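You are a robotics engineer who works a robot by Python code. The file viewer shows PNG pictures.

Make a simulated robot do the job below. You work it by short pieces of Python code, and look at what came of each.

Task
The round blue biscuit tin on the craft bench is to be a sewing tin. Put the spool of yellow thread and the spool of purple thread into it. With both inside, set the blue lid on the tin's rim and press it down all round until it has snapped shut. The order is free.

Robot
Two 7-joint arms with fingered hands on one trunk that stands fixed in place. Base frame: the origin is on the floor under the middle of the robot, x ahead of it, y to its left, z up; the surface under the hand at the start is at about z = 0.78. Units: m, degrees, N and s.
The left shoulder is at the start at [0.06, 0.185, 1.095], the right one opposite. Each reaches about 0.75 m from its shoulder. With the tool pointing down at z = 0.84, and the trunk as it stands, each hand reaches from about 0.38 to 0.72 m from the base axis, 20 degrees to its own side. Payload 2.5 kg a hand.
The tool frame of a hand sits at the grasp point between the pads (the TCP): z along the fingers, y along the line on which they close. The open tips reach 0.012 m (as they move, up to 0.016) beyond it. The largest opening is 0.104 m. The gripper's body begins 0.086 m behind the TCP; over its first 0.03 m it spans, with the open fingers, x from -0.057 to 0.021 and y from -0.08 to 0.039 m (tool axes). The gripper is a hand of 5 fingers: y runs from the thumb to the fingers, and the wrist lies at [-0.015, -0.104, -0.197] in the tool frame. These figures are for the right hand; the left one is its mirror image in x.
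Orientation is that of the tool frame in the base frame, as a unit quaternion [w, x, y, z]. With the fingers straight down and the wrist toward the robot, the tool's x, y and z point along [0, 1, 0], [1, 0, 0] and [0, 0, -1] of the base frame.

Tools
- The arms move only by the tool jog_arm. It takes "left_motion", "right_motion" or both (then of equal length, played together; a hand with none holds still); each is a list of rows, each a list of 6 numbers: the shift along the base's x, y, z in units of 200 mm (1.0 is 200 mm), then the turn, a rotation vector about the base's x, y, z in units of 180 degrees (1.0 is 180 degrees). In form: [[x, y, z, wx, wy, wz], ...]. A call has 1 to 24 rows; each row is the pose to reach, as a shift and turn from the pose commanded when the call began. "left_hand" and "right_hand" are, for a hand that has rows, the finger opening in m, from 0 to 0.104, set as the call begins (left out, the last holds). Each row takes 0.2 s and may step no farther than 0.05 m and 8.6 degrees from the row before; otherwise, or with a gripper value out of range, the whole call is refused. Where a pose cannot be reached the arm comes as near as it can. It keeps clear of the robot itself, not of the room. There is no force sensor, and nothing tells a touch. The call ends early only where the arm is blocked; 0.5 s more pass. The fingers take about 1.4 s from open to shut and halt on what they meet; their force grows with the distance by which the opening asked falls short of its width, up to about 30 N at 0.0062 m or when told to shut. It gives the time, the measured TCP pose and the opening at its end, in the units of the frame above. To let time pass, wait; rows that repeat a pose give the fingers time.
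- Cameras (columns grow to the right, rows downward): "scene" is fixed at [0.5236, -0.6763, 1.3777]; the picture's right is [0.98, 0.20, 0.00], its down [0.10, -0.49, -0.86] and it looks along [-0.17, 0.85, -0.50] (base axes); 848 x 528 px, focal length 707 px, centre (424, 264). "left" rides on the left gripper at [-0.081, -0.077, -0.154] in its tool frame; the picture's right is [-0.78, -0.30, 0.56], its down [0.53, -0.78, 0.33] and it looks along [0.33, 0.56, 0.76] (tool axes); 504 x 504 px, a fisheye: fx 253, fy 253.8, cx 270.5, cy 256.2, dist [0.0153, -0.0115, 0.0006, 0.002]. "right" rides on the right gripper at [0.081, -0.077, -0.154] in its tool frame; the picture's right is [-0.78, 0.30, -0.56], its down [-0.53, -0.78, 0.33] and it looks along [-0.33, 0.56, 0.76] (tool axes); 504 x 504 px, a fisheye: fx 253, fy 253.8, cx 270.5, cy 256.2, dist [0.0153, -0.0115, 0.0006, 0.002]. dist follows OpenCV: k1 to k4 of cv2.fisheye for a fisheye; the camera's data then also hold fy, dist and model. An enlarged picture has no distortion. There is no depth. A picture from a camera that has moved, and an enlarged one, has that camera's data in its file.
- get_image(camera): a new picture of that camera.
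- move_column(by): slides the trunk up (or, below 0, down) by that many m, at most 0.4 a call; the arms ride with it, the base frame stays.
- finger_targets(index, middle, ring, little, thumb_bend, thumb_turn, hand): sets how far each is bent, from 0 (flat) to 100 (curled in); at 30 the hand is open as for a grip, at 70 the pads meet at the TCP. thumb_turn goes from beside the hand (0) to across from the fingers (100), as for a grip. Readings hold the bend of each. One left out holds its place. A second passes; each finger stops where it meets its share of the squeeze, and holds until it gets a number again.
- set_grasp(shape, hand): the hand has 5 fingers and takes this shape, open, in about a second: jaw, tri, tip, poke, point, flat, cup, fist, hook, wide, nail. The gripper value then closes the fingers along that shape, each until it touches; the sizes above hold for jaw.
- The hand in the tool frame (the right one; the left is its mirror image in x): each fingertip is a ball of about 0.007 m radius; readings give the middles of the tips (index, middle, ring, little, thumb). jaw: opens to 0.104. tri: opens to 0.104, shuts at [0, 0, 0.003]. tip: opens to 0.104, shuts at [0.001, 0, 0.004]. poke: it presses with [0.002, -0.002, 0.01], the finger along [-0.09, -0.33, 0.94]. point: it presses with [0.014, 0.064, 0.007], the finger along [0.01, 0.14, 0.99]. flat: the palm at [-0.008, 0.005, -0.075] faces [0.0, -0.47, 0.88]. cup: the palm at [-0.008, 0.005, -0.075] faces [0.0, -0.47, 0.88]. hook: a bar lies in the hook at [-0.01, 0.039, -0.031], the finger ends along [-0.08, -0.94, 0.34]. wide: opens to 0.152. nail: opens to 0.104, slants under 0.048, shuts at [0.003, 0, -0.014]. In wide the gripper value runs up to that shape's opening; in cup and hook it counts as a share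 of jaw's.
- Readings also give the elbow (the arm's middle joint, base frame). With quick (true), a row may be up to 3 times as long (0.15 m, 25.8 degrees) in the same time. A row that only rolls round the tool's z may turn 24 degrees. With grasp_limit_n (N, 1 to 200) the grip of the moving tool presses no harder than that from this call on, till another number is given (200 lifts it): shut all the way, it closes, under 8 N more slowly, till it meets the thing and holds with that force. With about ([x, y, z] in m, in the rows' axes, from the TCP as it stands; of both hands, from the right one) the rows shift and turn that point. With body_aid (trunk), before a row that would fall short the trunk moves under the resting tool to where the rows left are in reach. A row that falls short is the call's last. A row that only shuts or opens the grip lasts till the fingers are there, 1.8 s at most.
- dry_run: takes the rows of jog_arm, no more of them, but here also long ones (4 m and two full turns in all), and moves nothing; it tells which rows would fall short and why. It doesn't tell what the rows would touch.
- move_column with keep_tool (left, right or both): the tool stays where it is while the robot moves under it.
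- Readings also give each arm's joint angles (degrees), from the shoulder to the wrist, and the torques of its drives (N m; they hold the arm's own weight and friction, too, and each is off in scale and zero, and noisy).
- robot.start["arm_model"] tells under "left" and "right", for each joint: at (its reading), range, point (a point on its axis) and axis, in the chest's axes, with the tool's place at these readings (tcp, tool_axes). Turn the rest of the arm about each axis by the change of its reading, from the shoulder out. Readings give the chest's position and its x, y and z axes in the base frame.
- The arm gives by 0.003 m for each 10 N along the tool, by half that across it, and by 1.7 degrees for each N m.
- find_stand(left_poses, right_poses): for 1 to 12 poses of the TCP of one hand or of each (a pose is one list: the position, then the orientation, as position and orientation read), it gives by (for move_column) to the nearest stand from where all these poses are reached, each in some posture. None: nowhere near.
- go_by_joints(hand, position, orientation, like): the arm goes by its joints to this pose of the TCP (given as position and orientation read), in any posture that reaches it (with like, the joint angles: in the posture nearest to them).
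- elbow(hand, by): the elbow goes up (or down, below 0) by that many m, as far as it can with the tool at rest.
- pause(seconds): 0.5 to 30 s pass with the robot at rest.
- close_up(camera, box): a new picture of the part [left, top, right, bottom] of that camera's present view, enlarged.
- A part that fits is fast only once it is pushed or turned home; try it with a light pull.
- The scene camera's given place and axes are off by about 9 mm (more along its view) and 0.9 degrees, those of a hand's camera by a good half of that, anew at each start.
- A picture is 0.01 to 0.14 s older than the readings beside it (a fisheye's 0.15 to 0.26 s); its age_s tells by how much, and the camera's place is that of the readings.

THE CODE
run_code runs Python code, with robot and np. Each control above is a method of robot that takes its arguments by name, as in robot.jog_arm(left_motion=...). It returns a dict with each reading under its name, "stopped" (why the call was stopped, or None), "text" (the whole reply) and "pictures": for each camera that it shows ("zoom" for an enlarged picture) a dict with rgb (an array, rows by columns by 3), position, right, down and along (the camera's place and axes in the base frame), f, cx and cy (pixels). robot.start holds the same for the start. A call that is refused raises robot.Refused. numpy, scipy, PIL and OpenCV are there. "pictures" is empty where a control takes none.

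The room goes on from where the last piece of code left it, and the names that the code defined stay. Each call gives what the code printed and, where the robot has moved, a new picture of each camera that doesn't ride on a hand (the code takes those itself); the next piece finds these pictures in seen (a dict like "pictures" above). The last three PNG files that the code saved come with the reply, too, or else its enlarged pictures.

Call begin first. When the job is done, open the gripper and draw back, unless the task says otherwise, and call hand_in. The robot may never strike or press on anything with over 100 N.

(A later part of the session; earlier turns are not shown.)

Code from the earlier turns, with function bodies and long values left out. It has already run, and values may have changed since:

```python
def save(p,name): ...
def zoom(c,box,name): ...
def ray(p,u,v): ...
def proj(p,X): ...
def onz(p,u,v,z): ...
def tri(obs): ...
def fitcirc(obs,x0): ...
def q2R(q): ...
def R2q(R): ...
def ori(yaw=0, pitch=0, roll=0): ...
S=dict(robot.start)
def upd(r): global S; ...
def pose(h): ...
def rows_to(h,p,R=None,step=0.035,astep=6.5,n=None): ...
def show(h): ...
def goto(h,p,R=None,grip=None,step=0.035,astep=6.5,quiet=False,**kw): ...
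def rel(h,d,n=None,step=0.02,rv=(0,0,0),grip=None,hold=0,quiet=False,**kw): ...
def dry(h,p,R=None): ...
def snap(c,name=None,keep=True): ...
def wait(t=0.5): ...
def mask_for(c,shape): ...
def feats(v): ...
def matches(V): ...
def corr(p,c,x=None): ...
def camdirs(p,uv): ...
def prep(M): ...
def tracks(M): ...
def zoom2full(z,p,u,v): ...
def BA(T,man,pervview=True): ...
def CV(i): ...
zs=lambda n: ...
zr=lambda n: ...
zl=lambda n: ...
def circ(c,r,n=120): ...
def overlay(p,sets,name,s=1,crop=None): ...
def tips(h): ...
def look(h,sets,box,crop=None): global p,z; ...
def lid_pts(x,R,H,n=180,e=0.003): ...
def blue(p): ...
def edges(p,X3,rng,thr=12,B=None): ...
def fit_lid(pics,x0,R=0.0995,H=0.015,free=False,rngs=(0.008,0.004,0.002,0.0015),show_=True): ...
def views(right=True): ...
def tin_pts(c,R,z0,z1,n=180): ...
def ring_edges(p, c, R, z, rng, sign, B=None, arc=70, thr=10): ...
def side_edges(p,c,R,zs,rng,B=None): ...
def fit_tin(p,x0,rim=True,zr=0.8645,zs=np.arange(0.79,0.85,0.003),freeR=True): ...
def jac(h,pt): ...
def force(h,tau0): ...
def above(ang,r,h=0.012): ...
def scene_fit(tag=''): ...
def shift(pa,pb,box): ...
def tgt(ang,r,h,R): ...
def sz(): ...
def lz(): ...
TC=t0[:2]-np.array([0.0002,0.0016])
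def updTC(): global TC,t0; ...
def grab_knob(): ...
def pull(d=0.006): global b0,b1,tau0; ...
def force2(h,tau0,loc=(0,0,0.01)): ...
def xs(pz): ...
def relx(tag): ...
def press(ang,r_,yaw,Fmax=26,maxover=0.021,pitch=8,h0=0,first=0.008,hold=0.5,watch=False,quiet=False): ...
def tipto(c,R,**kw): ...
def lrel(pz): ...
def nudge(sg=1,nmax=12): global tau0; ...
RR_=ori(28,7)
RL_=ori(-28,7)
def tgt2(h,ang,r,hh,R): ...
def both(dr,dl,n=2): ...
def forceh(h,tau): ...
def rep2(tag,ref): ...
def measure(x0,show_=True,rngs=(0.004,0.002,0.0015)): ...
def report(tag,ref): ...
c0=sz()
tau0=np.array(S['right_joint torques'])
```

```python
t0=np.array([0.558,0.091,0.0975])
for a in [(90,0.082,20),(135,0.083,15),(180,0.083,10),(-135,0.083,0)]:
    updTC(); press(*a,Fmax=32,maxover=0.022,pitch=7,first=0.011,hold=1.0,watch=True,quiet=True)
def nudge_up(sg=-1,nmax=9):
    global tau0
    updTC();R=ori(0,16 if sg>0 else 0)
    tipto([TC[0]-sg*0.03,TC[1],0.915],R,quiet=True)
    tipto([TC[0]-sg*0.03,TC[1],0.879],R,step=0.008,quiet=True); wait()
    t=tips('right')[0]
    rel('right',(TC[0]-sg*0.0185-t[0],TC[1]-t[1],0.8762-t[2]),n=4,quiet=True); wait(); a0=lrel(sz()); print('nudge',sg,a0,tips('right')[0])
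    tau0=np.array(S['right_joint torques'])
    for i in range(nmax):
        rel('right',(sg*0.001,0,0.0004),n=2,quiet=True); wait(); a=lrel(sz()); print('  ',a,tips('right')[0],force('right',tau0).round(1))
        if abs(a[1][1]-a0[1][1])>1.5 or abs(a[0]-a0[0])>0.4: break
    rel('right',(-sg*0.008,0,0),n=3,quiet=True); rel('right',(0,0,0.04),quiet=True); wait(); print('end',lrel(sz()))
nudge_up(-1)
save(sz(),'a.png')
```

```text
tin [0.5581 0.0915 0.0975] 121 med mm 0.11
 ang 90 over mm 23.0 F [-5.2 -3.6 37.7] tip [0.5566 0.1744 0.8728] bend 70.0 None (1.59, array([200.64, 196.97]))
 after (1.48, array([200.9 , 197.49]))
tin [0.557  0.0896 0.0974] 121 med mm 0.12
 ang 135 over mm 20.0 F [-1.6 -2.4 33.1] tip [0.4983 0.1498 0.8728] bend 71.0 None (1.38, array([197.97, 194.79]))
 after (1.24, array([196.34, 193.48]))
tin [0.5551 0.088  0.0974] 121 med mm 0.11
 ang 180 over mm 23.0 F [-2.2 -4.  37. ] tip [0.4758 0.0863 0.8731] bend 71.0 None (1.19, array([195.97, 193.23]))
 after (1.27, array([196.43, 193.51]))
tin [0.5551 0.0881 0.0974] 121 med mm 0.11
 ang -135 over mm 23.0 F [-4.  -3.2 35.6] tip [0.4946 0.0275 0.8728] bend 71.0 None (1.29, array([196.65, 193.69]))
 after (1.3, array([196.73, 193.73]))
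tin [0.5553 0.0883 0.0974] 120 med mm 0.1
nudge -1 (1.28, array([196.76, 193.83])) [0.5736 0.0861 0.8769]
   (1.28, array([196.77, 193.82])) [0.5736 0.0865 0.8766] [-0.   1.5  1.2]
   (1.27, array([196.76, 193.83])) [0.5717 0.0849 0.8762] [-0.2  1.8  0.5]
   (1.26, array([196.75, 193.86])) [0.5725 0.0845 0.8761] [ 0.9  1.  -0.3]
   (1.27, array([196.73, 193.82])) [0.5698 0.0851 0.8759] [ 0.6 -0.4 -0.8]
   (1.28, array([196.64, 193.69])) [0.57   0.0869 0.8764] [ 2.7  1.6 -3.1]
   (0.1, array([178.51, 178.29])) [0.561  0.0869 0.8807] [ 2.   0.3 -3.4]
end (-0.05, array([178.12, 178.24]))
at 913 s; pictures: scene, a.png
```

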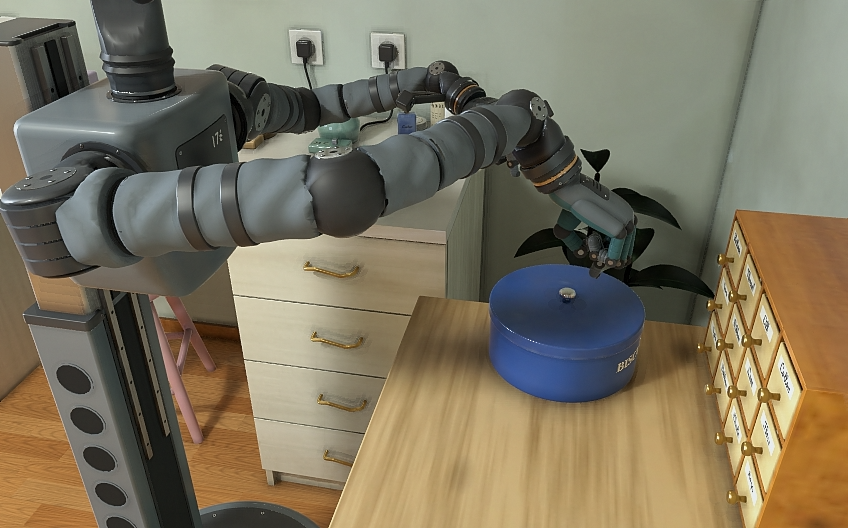

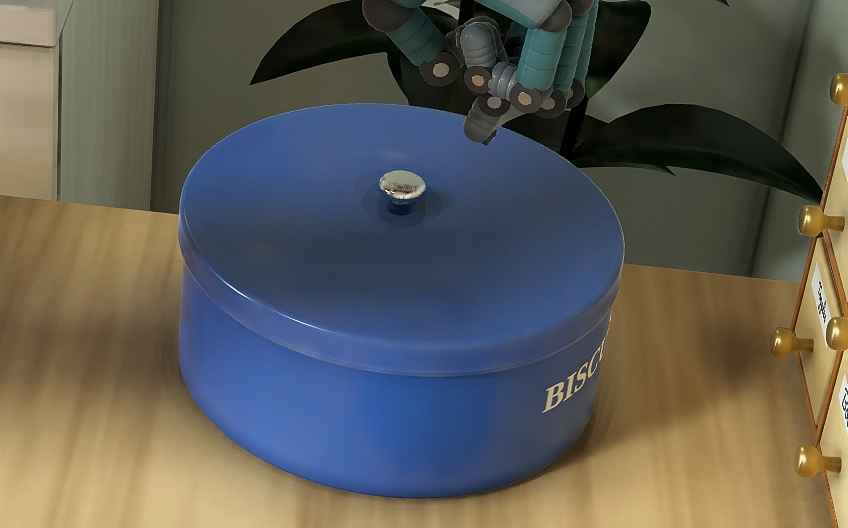

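```python
t0=np.array([0.548,0.089,0.0975]);updTC();updTC()
xl,pics=measure(np.r_[TC,0.851,0,0],show_=False)
for a in [(-90,0.080,0),(-135,0.080,0),(180,0.080,10),(135,0.080,15),(90,0.078,20),(45,0.078,15),(0,0.080,15),(-45,0.080,10)]:
    updTC(); press(*a,Fmax=30,maxover=0.022,pitch=7,first=0.011,hold=1.0,watch=True,quiet=True)
updTC()
xl,pics=measure(np.r_[TC,0.851,0,0])
```

```text
tin [0.5478 0.0893 0.0974] 121 med mm 0.1
tin [0.5478 0.0893 0.0974] 121 med mm 0.1
tin [0.5478 0.0893 0.0974] 121 med mm 0.1
tin [0.5459 0.0901 0.0973] 121 med mm 0.1
lid bottom centre [0.5468 0.0879 0.8501] tilt deg (about x,y) [-0.1238  0.0794] R,H [0.0995 0.015 ] n [116, 122] med mm [0.11, 0.13]
offset mm [-0.8025  0.2006] bottom above rim mm -14.355127877977992
tin [0.5478 0.0893 0.0974] 121 med mm 0.1
 ang -90 over mm 20.0 F [-4.9 -5.4 31.8] tip [0.5497 0.0083 0.8742] bend 71.0 None (0.03, array([178.51, 178.44]))
 after (1.42, array([182.1 , 178.83]))
tin [0.5481 0.0895 0.0975] 121 med mm 0.08
 ang -135 over mm 20.0 F [-3.5 -2.2 31.4] tip [0.4917 0.0329 0.8747] bend 71.0 None (1.38, array([182.33, 179.16]))
 after (1.4, array([182.41, 179.19]))
tin [0.5482 0.0896 0.0974] 121 med mm 0.08
 ang 180 over mm 20.0 F [-4.  -3.8 33.6] tip [0.4694 0.089  0.8735] bend 71.0 None (1.44, array([182.64, 179.33]))
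 after (1.43, array([182.83, 179.54]))
tin [0.5484 0.0898 0.0974] 121 med mm 0.1
 ang 135 over mm 20.0 F [-0.7 -3.2 32.8] tip [0.4929 0.1453 0.8721] bend 71.0 None (1.48, array([183.02, 179.62]))
 after (1.47, array([183.04, 179.66]))
tin [0.5485 0.0896 0.0974] 121 med mm 0.09
 ang 90 over mm 23.0 F [-2.1 -1.  32.7] tip [0.5512 0.1706 0.8719] bend 70.0 None (1.36, array([178.15, 175.03]))
 after (1.25, array([178.49, 175.61]))
tin [0.5467 0.0878 0.0974] 121 med mm 0.11
 ang 45 over mm 23.0 F [-2.7 -2.4 33.8] tip [0.6024 0.1424 0.8727] bend 71.0 None (1.35, array([175.46, 172.36]))
 after (1.29, array([178.76, 175.79]))
tin [0.5468 0.0882 0.0974] 121 med mm 0.1
 ang 0 over mm 23.0 F [ 2.2 -1.8 29.8] tip [0.6266 0.0867 0.8728] bend 72.0 None (1.28, array([178.65, 175.7 ]))
 after (1.27, array([179.88, 176.95]))
tin [0.5473 0.0883 0.0974] 121 med mm 0.11
 ang -45 over mm 23.0 F [-1.7 -1.3 31. ] tip [0.6026 0.0317 0.873 ] bend 71.0 None (1.39, array([182.04, 178.84]))
 after (1.41, array([186.81, 183.56]))
tin [0.5503 0.0901 0.0975] 121 med mm 0.11
tin [0.5503 0.0901 0.0975] 121 med mm 0.1
tin [0.5484 0.0908 0.0973] 121 med mm 0.13
lid bottom centre [0.5509 0.0886 0.8501] tilt deg (about x,y) [-0.1522  0.0596] R,H [0.0995 0.015 ] n [88, 113] med mm [0.08, 0.15]
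offset mm [0.7979 0.1565] bottom above rim mm -14.40715330221687
at 1008 s; pictures: scene, a.png, b.png
```

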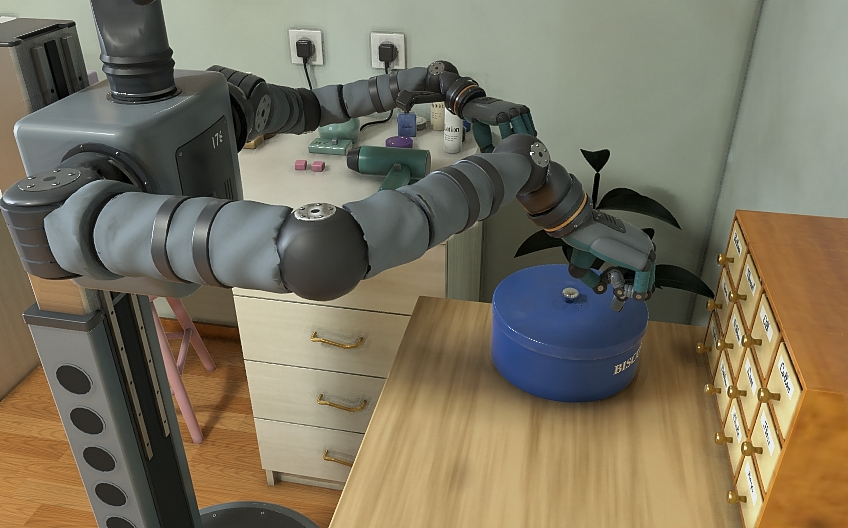

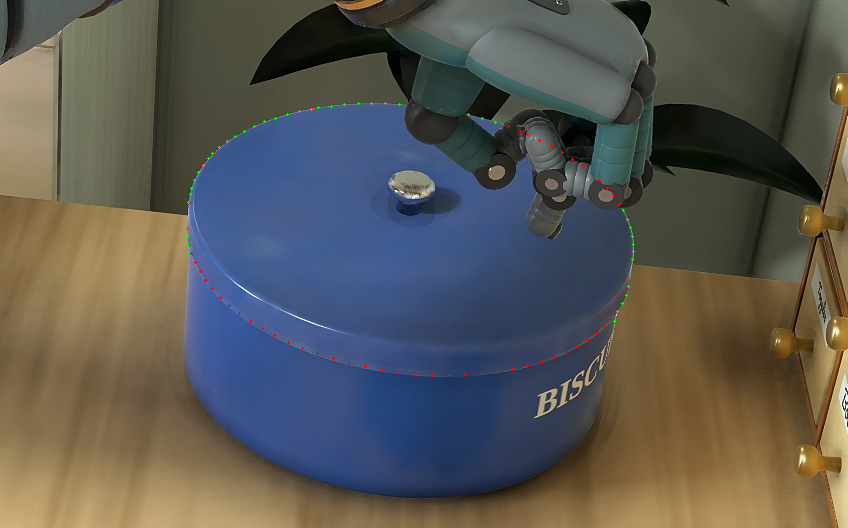

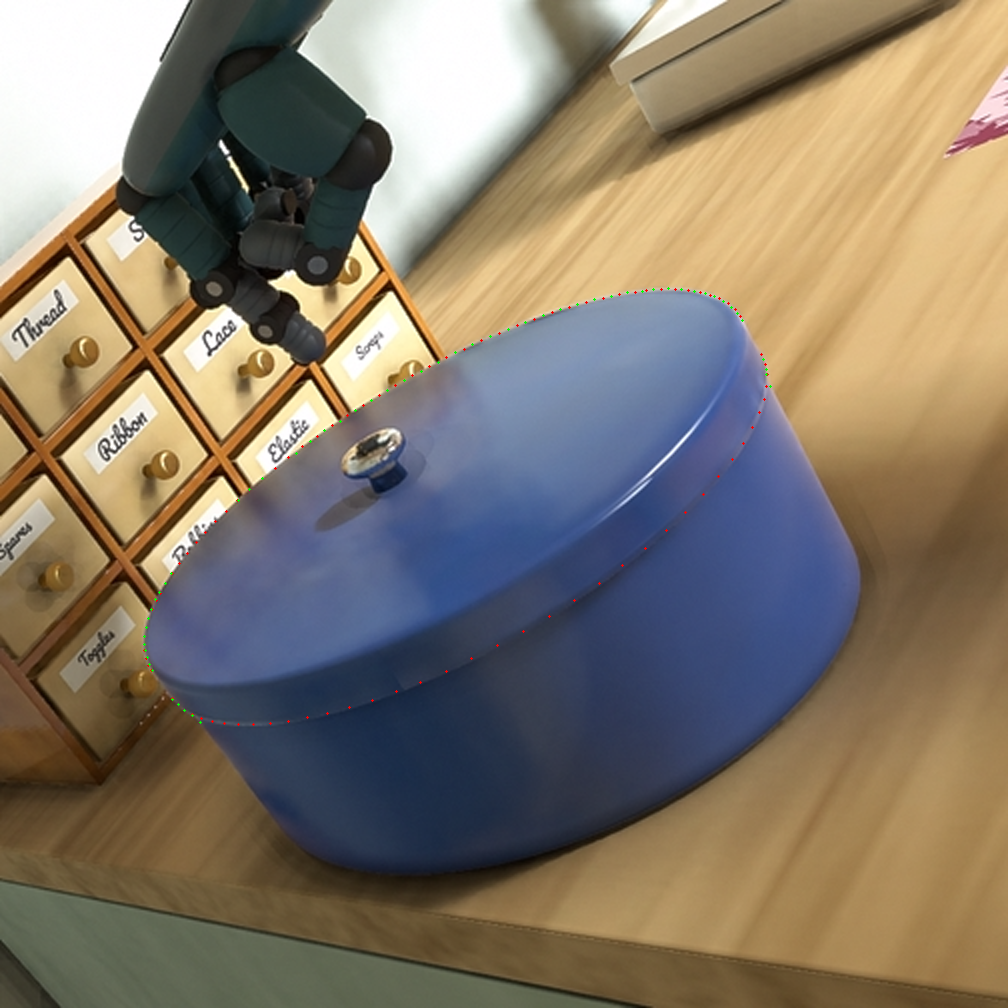

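```python
def finger_nudge(nmax=9):
    updTC();R=ori(0,0)
    tipto([TC[0]+0.03,TC[1],0.915],R,quiet=True)
    tipto([TC[0]+0.03,TC[1],0.879],R,step=0.008,quiet=True); wait()
    t=tips('right')[0]
    rel('right',(TC[0]+0.022-t[0],TC[1]-t[1],0.8772-t[2]),n=4,quiet=True); wait(); ref=sz();a0=lrel(ref); print('start',a0,tips('right')[0],S['right_bend'])
    b=S['right_bend'][0]
    for i in range(nmax):
        b+=1;upd(robot.finger_targets(index=b,hand='right')); c=sz();a=lrel(c)
        print('  ',b,a,tips('right')[0],S['right_bend'][0],'lidL',shift(ref,c,(185,120,310,215)).round(1),'foot',shift(ref,c,(180,380,600,522)).round(1))
        if abs(a[1][1]-a0[1][1])>1.5 or abs(a[0]-a0[0])>0.4: break
    save(c,'a.png');save(lz(),'b.png')
    upd(robot.finger_targets(index=69,hand='right'))
    rel('right',(0.006,0,0),n=3,quiet=True); rel('right',(0,0,0.04),quiet=True); upd(robot.set_grasp(shape='poke',hand='right')); wait(); print('end',lrel(sz()))
finger_nudge()
```

```text
tin [0.5503 0.0901 0.0974] 121 med mm 0.1
start (1.37, array([186.87, 183.72])) [0.5721 0.0903 0.877 ] [71.0, 93.0, 95.0, 96.0, 100.0, 100.0]
   72.0 (1.37, array([186.9 , 183.75])) [0.5742 0.0911 0.8761] 70.0 lidL [-0.  0.] foot [ 0. -0.]
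   73.0 (1.37, array([186.91, 183.75])) [0.575  0.0922 0.8771] 70.0 lidL [-0.  0.] foot [ 0. -0.]
   74.0 (1.38, array([186.91, 183.74])) [0.5749 0.0936 0.8758] 69.0 lidL [ 0. -0.] foot [ 0. -0.]
   75.0 (1.39, array([186.93, 183.75])) [0.5749 0.0936 0.8758] 69.0 lidL [ 0. -0.] foot [ 0.  -0.1]
   76.0 (1.36, array([186.92, 183.78])) [0.5749 0.0937 0.8758] 69.0 lidL [ 0. -0.] foot [ 0.  -0.1]
   77.0 (1.36, array([186.94, 183.81])) [0.5749 0.0937 0.8758] 69.0 lidL [ 0. -0.] foot [ 0.  -0.1]
   78.0 (1.37, array([186.93, 183.78])) [0.5749 0.0937 0.8758] 69.0 lidL [ 0. -0.] foot [ 0.  -0.1]
   79.0 (1.38, array([186.94, 183.77])) [0.5749 0.0937 0.8758] 69.0 lidL [ 0. -0.] foot [ 0.1 -0.2]
   80.0 (1.36, array([186.94, 183.8 ])) [0.5749 0.0937 0.8758] 69.0 lidL [ 0.  -0.1] foot [ 0.1 -0.2]
end (1.4, array([186.96, 183.75]))
at 1025 s; pictures: scene, a.png, b.png
```

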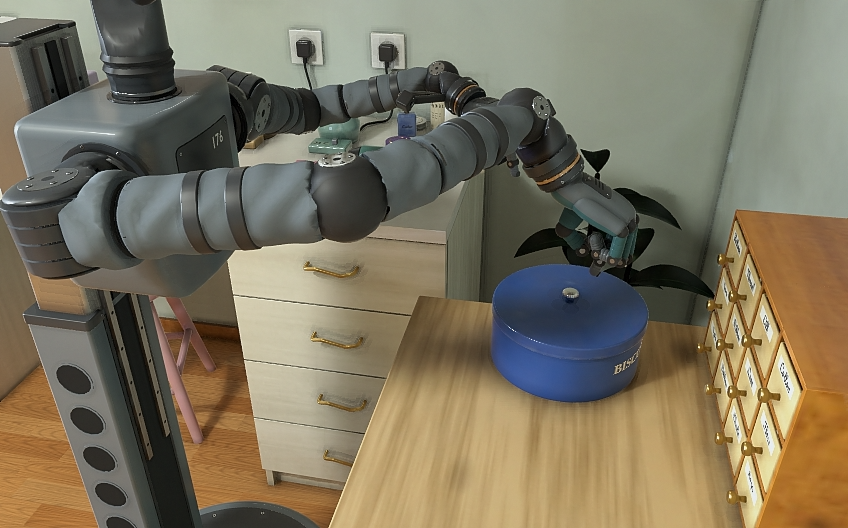

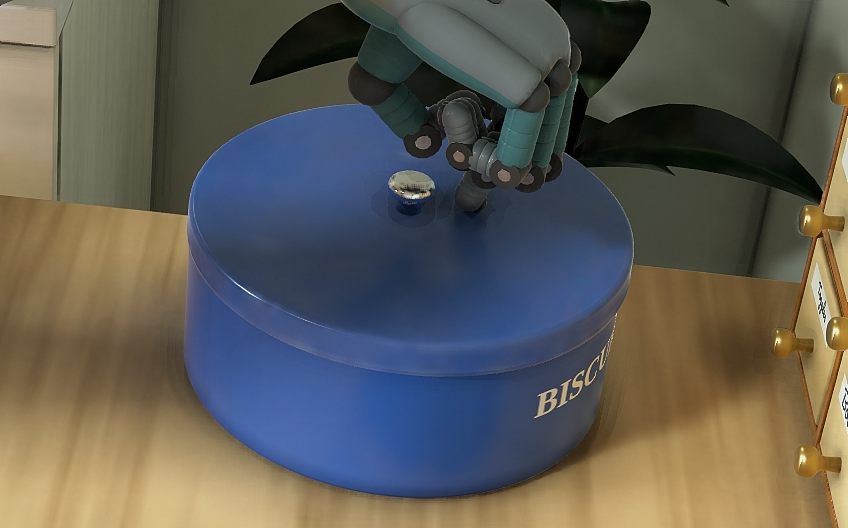

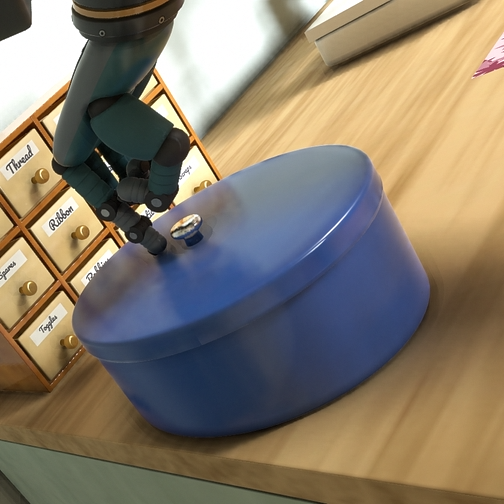

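```python
def finger_nudge(nmax=10):
    updTC();R=ori(0,-10)
    goto('right',(TC[0],TC[1],0.93),R,quiet=True,step=0.02)
    upd(robot.set_grasp(shape='tip',hand='right')); rel('right',(0,0,0),n=1,grip=0.05,quiet=True,grasp_limit_n=200); wait()
    off=R.apply(np.array(S['right_fingertips'][0])); print(np.array(S['right_fingertips']))
    goto('right',np.array([TC[0]+0.025,TC[1],0.895])-off,R,step=0.01,quiet=True); wait()
    goto('right',np.array([TC[0]+0.023,TC[1],0.8778])-off,R,step=0.004,quiet=True); wait()
    ref=sz();a0=lrel(ref); print('start',a0,tips('right')[0],S['right_bend'])
    b=S['right_bend'][0]
    for i in range(nmax):
        b+=1;upd(robot.finger_targets(index=b,hand='right')); c=sz();a=lrel(c)
        print('  ',b,a,tips('right')[0],S['right_bend'][0],'lidL',shift(ref,c,(185,120,310,215)).round(1),'foot',shift(ref,c,(180,380,600,522)).round(1))
        if abs(a[1][1]-a0[1][1])>1.5 or abs(a[0]-a0[0])>0.4: break
    save(c,'a.png');save(lz(),'b.png')
    rel('right',(0,0,0),n=1,grip=0.055,quiet=True); wait()
    rel('right',(0,0,0.045),quiet=True); wait(); print('end',lrel(sz()))
finger_nudge()
```

```text
tin [0.5503 0.0901 0.0974] 121 med mm 0.12
[[ 0.0004  0.0317  0.0046]
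 [-0.0092 -0.0037 -0.0467]
 [-0.0251 -0.0062 -0.0559]
 [-0.0359 -0.0084 -0.0616]
 [ 0.0008 -0.0323  0.0035]]
start (1.37, array([186.96, 183.81])) [0.5747 0.0884 0.8762] [50.0, 93.0, 95.0, 96.0, 52.0, 100.0]
   51.0 (1.39, array([186.95, 183.76])) [0.5751 0.0936 0.8769] 51.0 lidL [-0.1  0.2] foot [ 0. -0.]
   52.0 (1.37, array([186.94, 183.79])) [0.5729 0.0943 0.8772] 52.0 lidL [-0.1  0.2] foot [ 0. -0.]
   53.0 (1.38, array([186.96, 183.79])) [0.5722 0.094  0.8772] 53.0 lidL [-0.1  0.2] foot [ 0. -0.]
   54.0 (1.39, array([186.96, 183.77])) [0.5713 0.0938 0.8777] 54.0 lidL [-0.2  0.2] foot [ 0. -0.]
   55.0 (1.37, array([186.96, 183.82])) [0.57   0.0941 0.877 ] 55.0 lidL [-0.1  0.1] foot [ 0. -0.]
   56.0 (1.38, array([186.96, 183.78])) [0.5685 0.0942 0.8773] 56.0 lidL [-0.  0.] foot [ 0. -0.]
   57.0 (1.38, array([186.95, 183.78])) [0.5685 0.0942 0.8773] 56.0 lidL [-0.   0.1] foot [ 0. -0.]
   58.0 (1.38, array([186.94, 183.78])) [0.5686 0.0942 0.8773] 56.0 lidL [ 0.  -0.1] foot [ 0. -0.]
   59.0 (1.34, array([173.83, 170.75])) [0.5605 0.0926 0.8826] 63.0 lidL [-0.9 -1.7] foot [-5.5 -2.3]
end (1.39, array([173.91, 170.72]))
at 1043 s; pictures: scene, a.png, b.png
```

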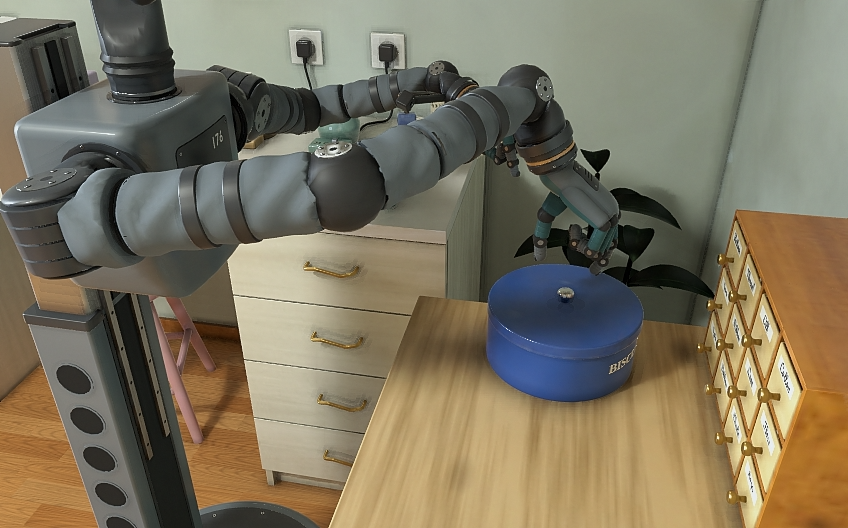

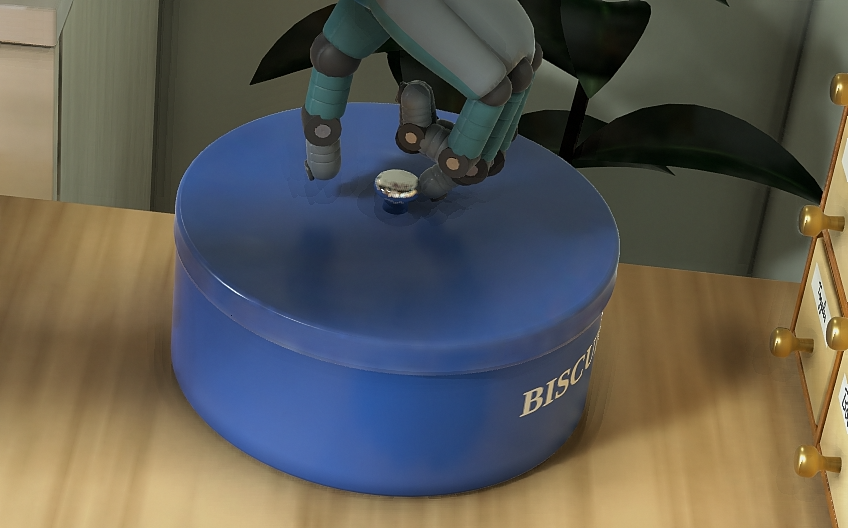

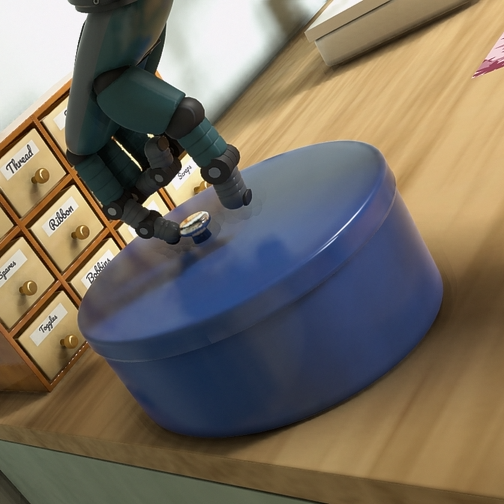

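```python
t0=np.array([0.5445,0.0905,0.0975]);updTC();updTC()
goto('right',(TC[0]+0.0003,TC[1]+0.0003,0.935),ori(0),step=0.02,quiet=True)
upd(robot.set_grasp(shape='tri',hand='right'))
rel('right',(0,0,0),n=1,grip=0.040,quiet=True)
goto('right',(TC[0]+0.0003,TC[1]+0.0003,0.897),ori(0),step=0.012,quiet=True); wait()
goto('right',(TC[0]+0.0003,TC[1]+0.0003,0.8822),ori(0),step=0.004,quiet=True); wait(); show('right')
def report(tag,ref):
    c=sz()
    s1=shift(ref,c,(170,120,300,215));s4=shift(ref,c,(530,145,635,260));s2=shift(ref,c,(300,470,540,515));s3=shift(ref,c,(515,345,595,420))
    print(tag,lrel(c),'lidL',s1.round(1),'lidR',s4.round(1),'foot',s2.round(1),'letters',s3.round(1),'tcp',pose('right')[0],'F',force2('right',tau0).round(1),S['right_bend'][:2],S['right_bend'][4]);return c
c0=sz();print('before grip',lrel(c0))
tau0=np.array(S['right_joint torques'])
rel('right',(0,0,0),n=1,grip=0.0,grasp_limit_n=7,quiet=True); wait(1.5)
c1=report('gripped',c0)
for i in range(8):
    rel('right',(0,0,0.0005),n=1,quiet=True); wait(0.5); c=report('up %d'%(i+1),c0)
save(c,'a.png');save(lz(),'b.png')
```

```text
tin [0.5442 0.0898 0.0974] 121 med mm 0.11
tin [0.5442 0.0898 0.0974] 121 med mm 0.11
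right t 1050.2 p [0.5444 0.0888 0.8813] yaw/pitch/roll [-0.3  0.  -0.3] gap 0.0389 stopped None q [92.3, -1.3, -91.9, 68.4, -122.7, 77.4, -105.7] chestz 1.0747
before grip (1.34, array([173.81, 170.73]))
gripped (1.34, array([173.8 , 170.71])) lidL [-0.1  0. ] lidR [-0.  0.] foot [-0.1 -0. ] letters [-0.1 -0. ] tcp [0.5448 0.0892 0.8816] F [ 0.1 -0.5 -3. ] [66.0, 67.0] 62.0
up 1 (1.18, array([173.44, 170.72])) lidL [-0.9 -0.7] lidR [ 4.5 -0.5] foot [-0.1 -0.1] letters [-0.  -0.1] tcp [0.5441 0.09   0.8824] F [-0.9 -1.  -0.8] [67.0, 67.0] 62.0
up 2 (1.41, array([173.99, 170.76])) lidL [-0.3 -0.4] lidR [ 7.9 -0.6] foot [-0.  -0.1] letters [ 0.  -0.1] tcp [0.5452 0.089  0.883 ] F [-2.  -0.7 -1.4] [67.0, 68.0] 62.0
up 3 (1.44, array([174.08, 170.76])) lidL [-0.7 -1.9] lidR [ 3.  -0.6] foot [-0.1 -0.1] letters [ 0.  -0.1] tcp [0.5451 0.0899 0.8846] F [-0.6  0.3 -0.9] [66.0, 67.0] 62.0
up 4 (1.57, array([174.36, 170.75])) lidL [-0.3 -2.1] lidR [ 3.3 -0.6] foot [-0.1 -0.1] letters [ 0. -0.] tcp [0.5455 0.09   0.8845] F [-1.6  0.2 -0.7] [66.0, 67.0] 62.0
up 5 (1.3, array([173.82, 170.83])) lidL [-1.4 -1.9] lidR [ 3.2 -0.5] foot [ 0.  -0.1] letters [ 0.1 -0. ] tcp [0.545  0.0889 0.8851] F [-1.9  0.5 -0.9] [66.0, 68.0] 62.0
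up 6 (1.29, array([173.79, 170.83])) lidL [-1.4 -1.9] lidR [ 3.  -0.5] foot [ 0. -0.] letters [ 0.1 -0. ] tcp [0.545  0.0889 0.885 ] F [-1.3  1.4 -1.4] [66.0, 68.0] 62.0
up 7 (1.51, array([175.6 , 172.13])) lidL [ 0.6 -5.2] lidR [ 6.5 -0.6] foot [1.1 1. ] letters [1.8 1. ] tcp [0.5445 0.0879 0.8867] F [-0.7 -0.1 -1.2] [66.0, 68.0] 62.0
up 8 (1.49, array([175.59, 172.15])) lidL [ 0.6 -5.3] lidR [ 6.4 -0.6] foot [1.1 1. ] letters [1.8 1. ] tcp [0.5444 0.088  0.8867] F [-0.1  0.1 -1. ] [66.0, 68.0] 62.0
at 1062 s; pictures: scene, a.png, b.png
```

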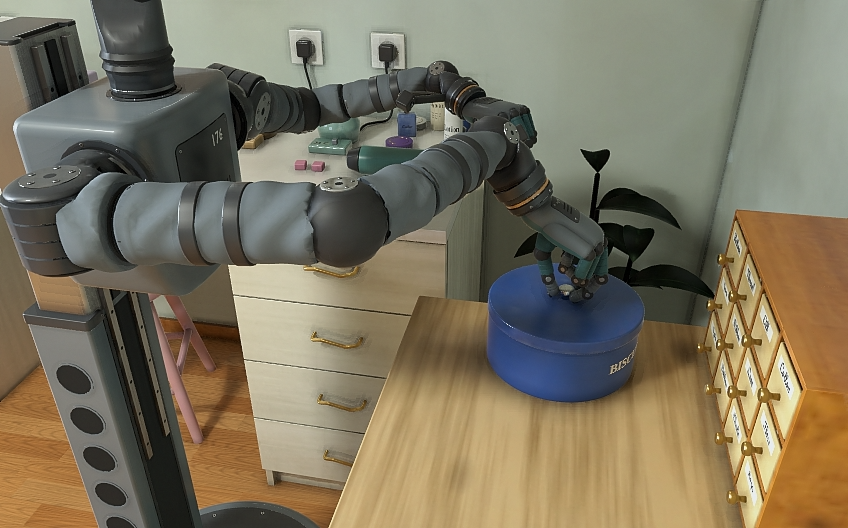

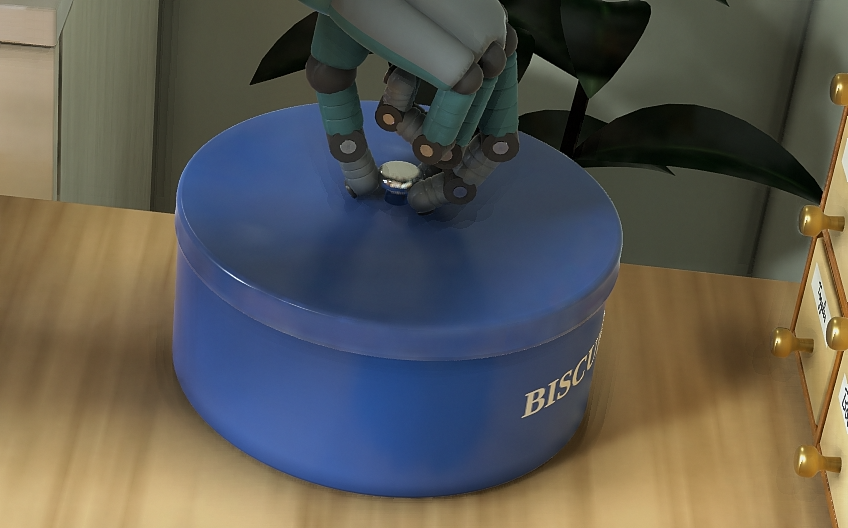

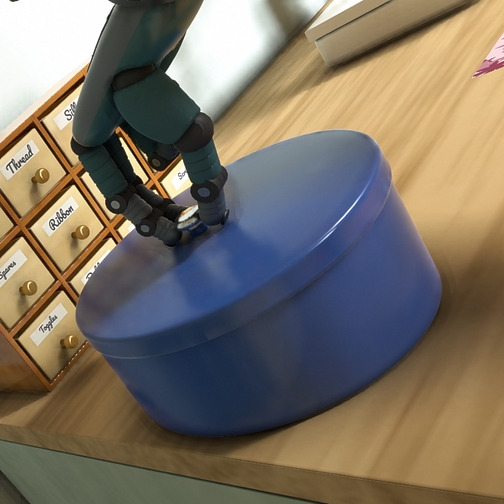

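```python
rel('right',(0,0.0005,-0.003),n=4,quiet=True); wait(0.5); report('down',c0)
rel('right',(0,0,-0.0008),n=2,quiet=True); wait(0.5); report('down',c0)
rel('right',(0,0,0),n=1,grip=0.042,quiet=True); wait(); report('opened',c0)
rel('right',(0,0,0.05),step=0.012,quiet=True); wait(1.0)
a=lrel(sz());print(a)
if a[0]<0.6:
    upd(robot.set_grasp(shape='poke',hand='right')); wait(); nudge(1)
a=lrel(sz());print(a)
if a[0]>0.4: finger_nudge()
```

```text
down (0.72, array([173.77, 172.13])) lidL [-1.4 -1.4] lidR [ 0.8 -0.5] foot [1.  1.1] letters [1.8 1. ] tcp [0.5444 0.0902 0.8835] F [-0.3  0.5 -0.9] [66.0, 67.0] 62.0
down (0.9, array([174.21, 172.14])) lidL [-0.6 -2.9] lidR [ 0.3 -0.2] foot [1. 1.] letters [1.8 0.9] tcp [0.5447 0.0897 0.8821] F [-0.6 -1.9  0.4] [66.0, 67.0] 62.0
opened (0.57, array([173.47, 172.15])) lidL [-0.6 -0.4] lidR [-0.4 -0. ] foot [1. 1.] letters [1.8 0.9] tcp [0.544  0.0896 0.8831] F [-0.6  0.4  0.4] [54.0, 54.0] 53.0
(0.59, array([173.49, 172.13]))
tin [0.5449 0.0893 0.0974] 121 med mm 0.09
nudge 1 (0.57, array([173.46, 172.14])) [0.5251 0.0874 0.8787]
   (0.57, array([173.45, 172.15])) [0.5252 0.0874 0.8788] [-0.4  0.1  0.2]
   (0.57, array([173.46, 172.15])) [0.5252 0.0876 0.8773] [-0.2 -0.4  0.5]
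   (0.57, array([173.46, 172.15])) [0.5263 0.0869 0.8792] [ 0.3  0.5 -0.5]
   (0.58, array([173.47, 172.14])) [0.527  0.0881 0.8765] [-2.2  0.  -0.2]
   (1.33, array([180.31, 177.26])) [0.5297 0.0853 0.8788] [-0.7  0.6 -0.7]
end (1.31, array([180.3 , 177.28]))
(1.3, array([180.29, 177.29]))
tin [0.5474 0.0889 0.0975] 121 med mm 0.09
[[ 0.0001  0.0325  0.0039]
 [-0.0087 -0.003  -0.047 ]
 [-0.0247 -0.007  -0.0551]
 [-0.0362 -0.0084 -0.0623]
 [ 0.0002 -0.0337  0.0031]]
start (1.33, array([180.36, 177.29])) [0.5719 0.0858 0.8774] [51.0, 93.0, 95.0, 96.0, 50.0, 100.0]
   52.0 (1.33, array([180.35, 177.3 ])) [0.5703 0.0911 0.8781] 52.0 lidL [-0.5  0.3] foot [-0.  0.]
   53.0 (1.34, array([180.39, 177.32])) [0.5679 0.0913 0.8778] 53.0 lidL [-0.6  0.7] foot [-0.  0.]
   54.0 (1.33, array([180.34, 177.29])) [0.5673 0.0917 0.8778] 54.0 lidL [-0.5  0.6] foot [-0.  0.]
   55.0 (1.34, array([180.39, 177.3 ])) [0.5661 0.0912 0.8778] 55.0 lidL [-0.5  0.6] foot [0. 0.]
   56.0 (1.32, array([180.33, 177.31])) [0.5644 0.0916 0.8787] 56.0 lidL [-0.4  0.5] foot [-0. -0.]
   57.0 (1.33, array([180.33, 177.27])) [0.5641 0.0928 0.8771] 55.0 lidL [-0.5  0.5] foot [-0. -0.]
   58.0 (1.23, array([177.1 , 174.27])) [0.5614 0.0959 0.8778] 58.0 lidL [-0.3 -0.5] foot [-3.5  1.2]
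end (1.28, array([177.16, 174.21]))
at 1103 s; pictures: scene, a.png, b.png
```

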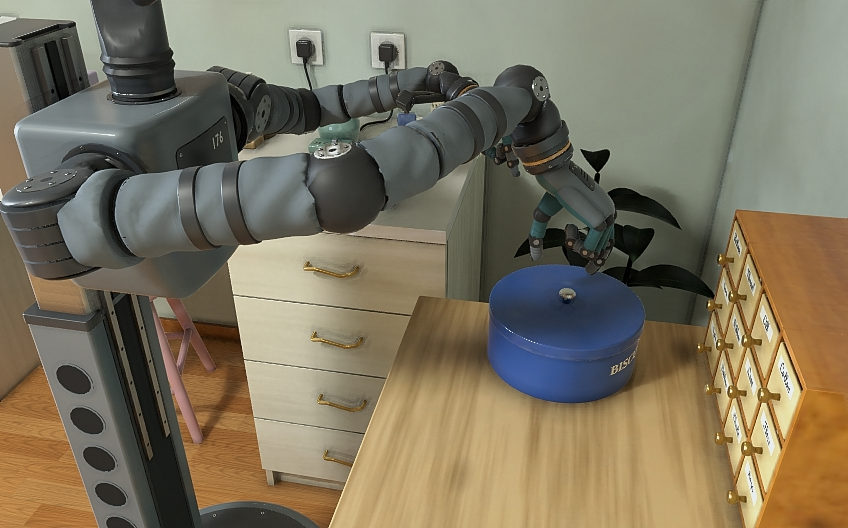

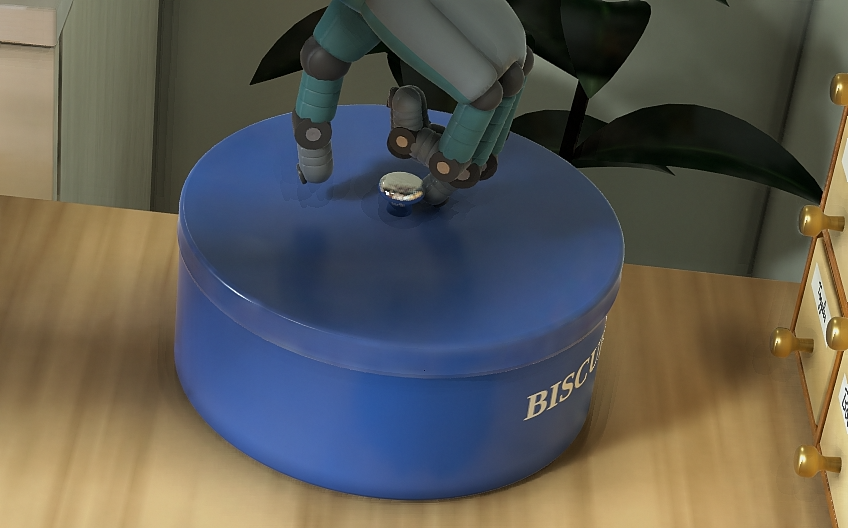

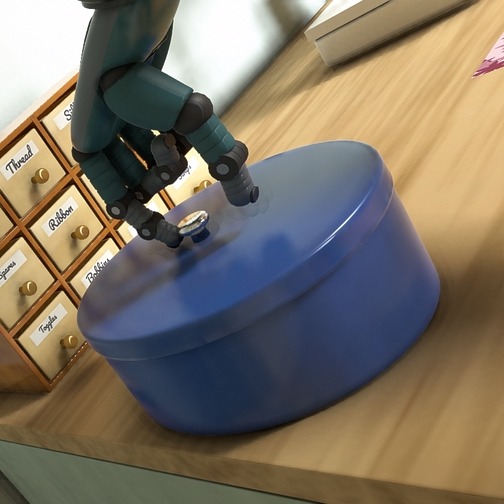

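```python
upd(robot.set_grasp(shape='poke',hand='right')); wait()
t0=np.array([0.546,0.088,0.0975]);updTC();updTC()
for a in [(-15,0.081,15),(15,0.081,15),(165,0.083,10),(-165,0.083,5)]:
    updTC(); press(*a,Fmax=31,maxover=0.022,pitch=7,first=0.011,hold=1.0,watch=True,quiet=True)
updTC()
goto('right',tgt2('right',-135,0.086,0.045,RR_),RR_,step=0.02)
goto('left',(0.50,0.26,0.96),ori(-30,15),step=0.025); print(S['left_elbow'])
for ang in (135,105,75,45):
    print(ang,robot.dry_run(left_motion=rows_to('left',tgt2('left',ang,0.086,-0.02,RL_),RL_,0.04,8))['text'].split('\n')[0],'|',
      robot.dry_run(right_motion=rows_to('right',tgt2('right',-ang,0.086,-0.02,RR_),RR_,0.04,8))['text'].split('\n')[0])
```

```text
tin [0.546  0.0879 0.0974] 121 med mm 0.1
tin [0.5461 0.0879 0.0974] 121 med mm 0.09
tin [0.5461 0.0879 0.0974] 121 med mm 0.1
 ang -15 over mm 23.0 F [-2.2 -2.1 32.9] tip [0.6261 0.0684 0.8737] bend 71.0 None (1.28, array([177.7 , 174.75]))
 after (1.29, array([179.86, 176.91]))
tin [0.5473 0.0881 0.0974] 121 med mm 0.09
 ang 15 over mm 23.0 F [-3.2 -2.9 35.5] tip [0.6242 0.1079 0.8731] bend 71.0 None (1.32, array([180.02, 176.98]))
 after (1.29, array([180.28, 177.3 ]))
tin [0.5475 0.0881 0.0974] 121 med mm 0.11
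 ang 165 over mm 20.0 F [-0.5 -4.  32.5] tip [0.4695 0.1078 0.8741] bend 72.0 None (1.24, array([180.15, 177.29]))
 after (1.34, array([180.67, 177.59]))
tin [0.5476 0.0882 0.0974] 121 med mm 0.11
 ang -165 over mm 20.0 F [-4.4 -6.2 33.7] tip [0.4657 0.0645 0.8726] bend 71.0 None (1.34, array([180.8 , 177.72]))
 after (1.3, array([181.04, 178.04]))
tin [0.5478 0.0884 0.0975] 121 med mm 0.09
right t 1152.5 p [0.4867 0.0234 0.9213] yaw/pitch/roll [28.1  7.4 -0.1] gap 0.0 stopped None q [97.3, 28.7, -91.4, 106.7, -120.4, 63.3, -121.1] chestz 1.0698
left t 1153.7 p [0.5007 0.2609 0.9598] yaw/pitch/roll [-30.2  14.9  -0.1] gap 0.0003 stopped None q [-23.6, 120.9, 13.9, 103.4, 138.0, -22.4, -27.5] chestz 1.0721
[0.1331, 0.4129, 1.1948]
135 every row is in reach | every row is in reach
105 every row is in reach | every row is in reach
75 every row is in reach | every row is in reach
45 left hand would fall short: row 5 (row 5: joint 1, 2 at its end (1 is at the shoulder); short by 0.012 m and 1.0 degrees; another posture of the arm reaches the last pose; with body_aid the robot looks for a place from which the rows are in reach) | every row is in reach
at 1154 s; pictures: scene, 1853_zoom.png, 1857_zoom.png, 1858_zoom.png
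```

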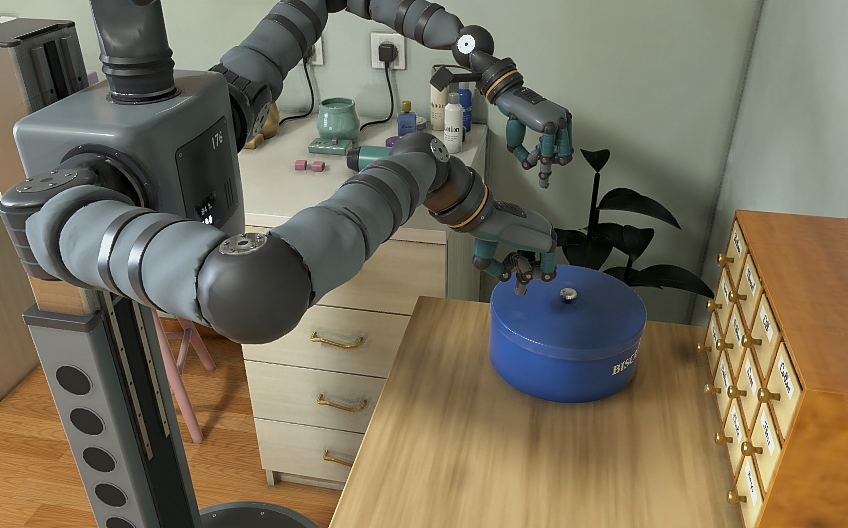

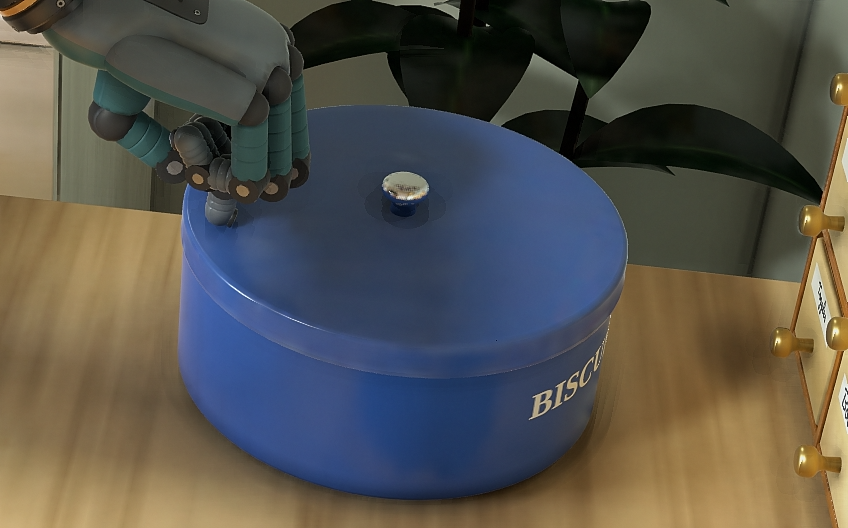

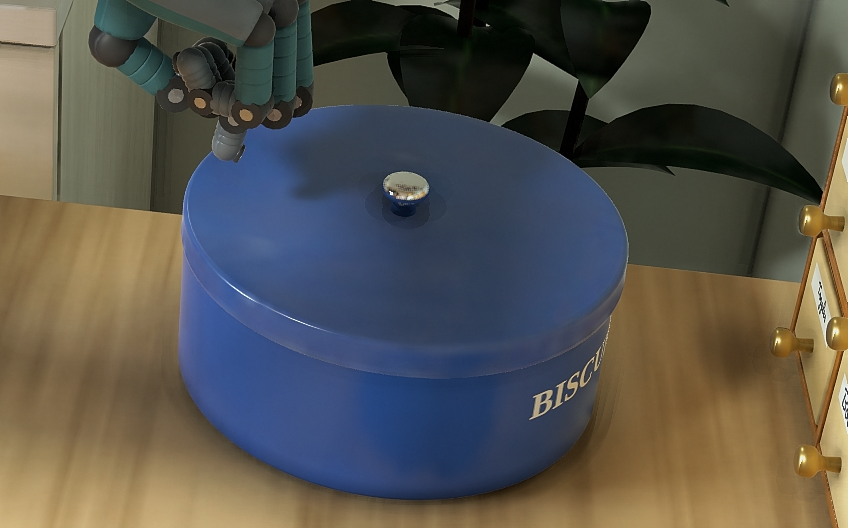

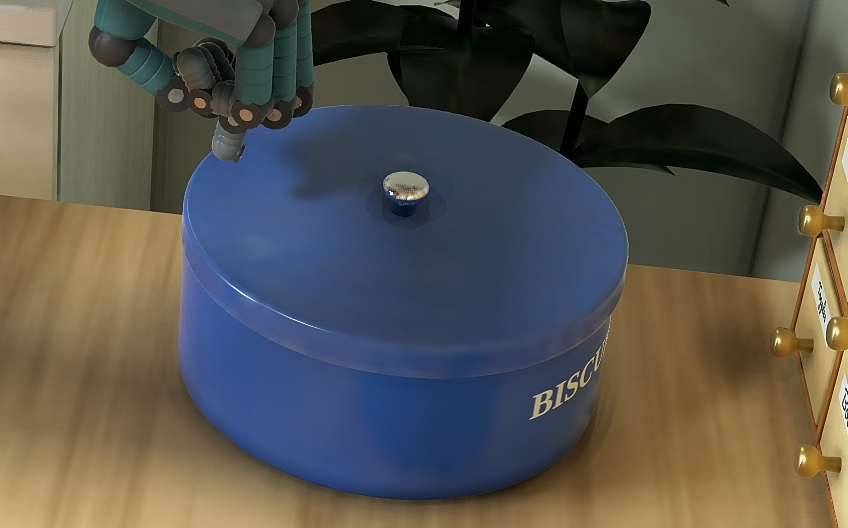

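```python
r=upd(robot.elbow(hand='left',by=-0.16)); print(S['left_elbow'],r['stopped']); show('left')
for ang in (135,105,75,45):
    print(ang,robot.dry_run(left_motion=rows_to('left',tgt2('left',ang,0.086,-0.02,RL_),RL_,0.04,8))['text'].split('\n')[0])
```

```text
[0.1342, 0.4436, 1.1108] None
left t 1155.5 p [0.5004 0.2601 0.9597] yaw/pitch/roll [-30.2  14.9  -0.1] gap 0.0003 stopped None q [-61.8, 103.5, 67.5, 103.7, 102.1, -41.5, -6.1] chestz 1.0765
135 every row is in reach
105 every row is in reach
75 every row is in reach
45 left hand would fall short: row 5 (row 5: joint 1, 2 at its end (1 is at the shoulder); short by 0.014 m and 1.0 degrees; another posture of the arm reaches the last pose; with body_aid the robot looks for a place from which the rows are in reach)
at 1156 s; pictures: scene
```

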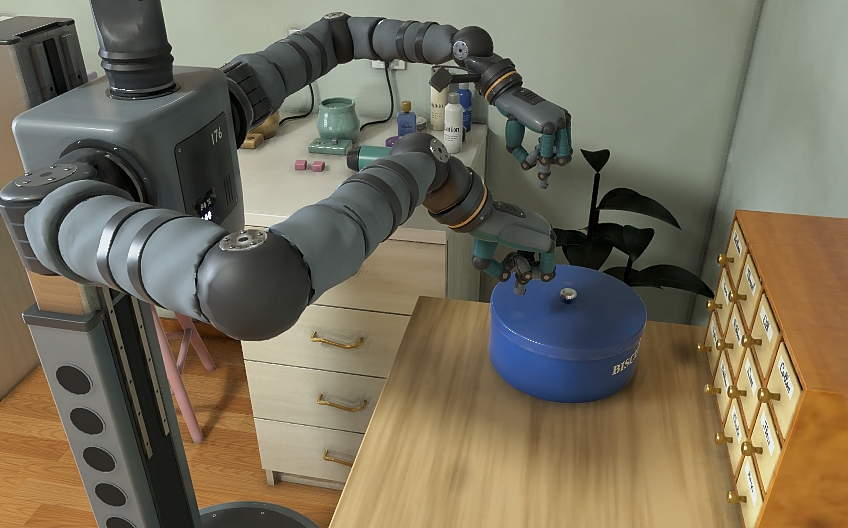

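```python
goto('left',(0.49,0.30,1.04),ori(-30,15),step=0.025)
try:
    r=upd(robot.go_by_joints(hand='left',position=[0.50,0.29,1.04],orientation=R2q(ori(-30,12)),like=[70,55,-40,92,78,-78,-4])); print(r['stopped'])
except robot.Refused as e: print(e)
show('left'); print(S['left_elbow'])
for ang in (135,105,75,45):
    print(ang,robot.dry_run(left_motion=rows_to('left',tgt2('left',ang,0.086,-0.02,RL_),RL_,0.04,8))['text'].split('\n')[0])
```

```text
left t 1156.9 p [0.4877 0.3011 1.0416] yaw/pitch/roll [-30.2  15.1  -0.1] gap 0.0003 stopped None q [-46.4, 103.4, 66.1, 94.6, 112.9, -56.8, -14.2] chestz 1.076
None
left t 1161.8 p [0.4991 0.29   1.0399] yaw/pitch/roll [-30.2  12.2   0. ] gap 0.0003 stopped None q [-33.0, 112.2, 46.0, 91.3, 121.2, -52.1, -16.2] chestz 1.0716
[0.1324, 0.43, 1.1582]
135 every row is in reach
105 every row is in reach
75 every row is in reach
45 left hand would fall short: row 7 (row 7: joint 1, 2 at its end (1 is at the shoulder); short by 0.016 m and 0.0 degrees; another posture of the arm reaches the last pose; with body_aid the robot looks for a place from which the rows are in reach)
at 1162 s; pictures: scene
```

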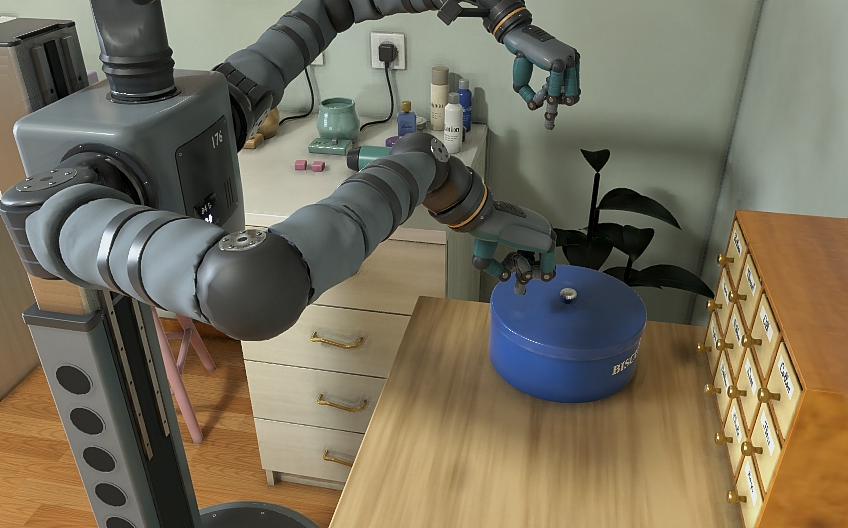

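```python
goto('left',(0.45,0.34,0.93),ori(-40,39),step=0.025); print(S['left_elbow'])
for k in range(2):
    dz=0.94-S['left_elbow'][2]
    if dz<-0.01: upd(robot.elbow(hand='left',by=float(dz))); print(S['left_elbow']); show('left')
r=dry('left',(0.52,0.25,0.96),ori(-30,15))
goto('left',(0.52,0.25,0.96),ori(-30,15),step=0.025); print(S['left_elbow'])
for ang in (135,105,75,45):
    print(ang,robot.dry_run(left_motion=rows_to('left',tgt2('left',ang,0.086,-0.02,RL_),RL_,0.04,8))['text'].split('\n')[0])
```

```text
left t 1163.5 p [0.4513 0.3392 0.9289] yaw/pitch/roll [-39.6  38.9  -0.2] gap 0.0003 stopped None q [-33.7, 77.2, 33.7, 94.9, 148.6, -44.1, -74.5] chestz 1.0716
[0.0479, 0.4526, 1.021]
[0.0609, 0.4228, 0.9424]
left t 1164.7 p [0.451  0.3391 0.929 ] yaw/pitch/roll [-39.5  38.6  -0.3] gap 0.0003 stopped None q [-6.7, 60.0, 27.4, 94.9, 119.1, -59.0, -56.4] chestz 1.0721
every row is in reach
left fingertips at the last pose, as now bent (base frame): [[0.519, 0.248, 0.958], [0.51, 0.267, 1.005], [0.514, 0.283, 1.012], [0.517, 0.295, 1.019], [0.504, 0.253, 1.0]]
left t 1166.2 p [0.5201 0.2505 0.9615] yaw/pitch/roll [-30.1  15.   -0.2] gap 0.0003 stopped None q [53.1, 61.2, -28.1, 99.5, 80.2, -67.9, -4.6] chestz 1.0724
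[0.1831, 0.4175, 1.0002]
135 every row is in reach
105 every row is in reach
75 every row is in reach
45 every row is in reach
at 1166 s; pictures: scene
```

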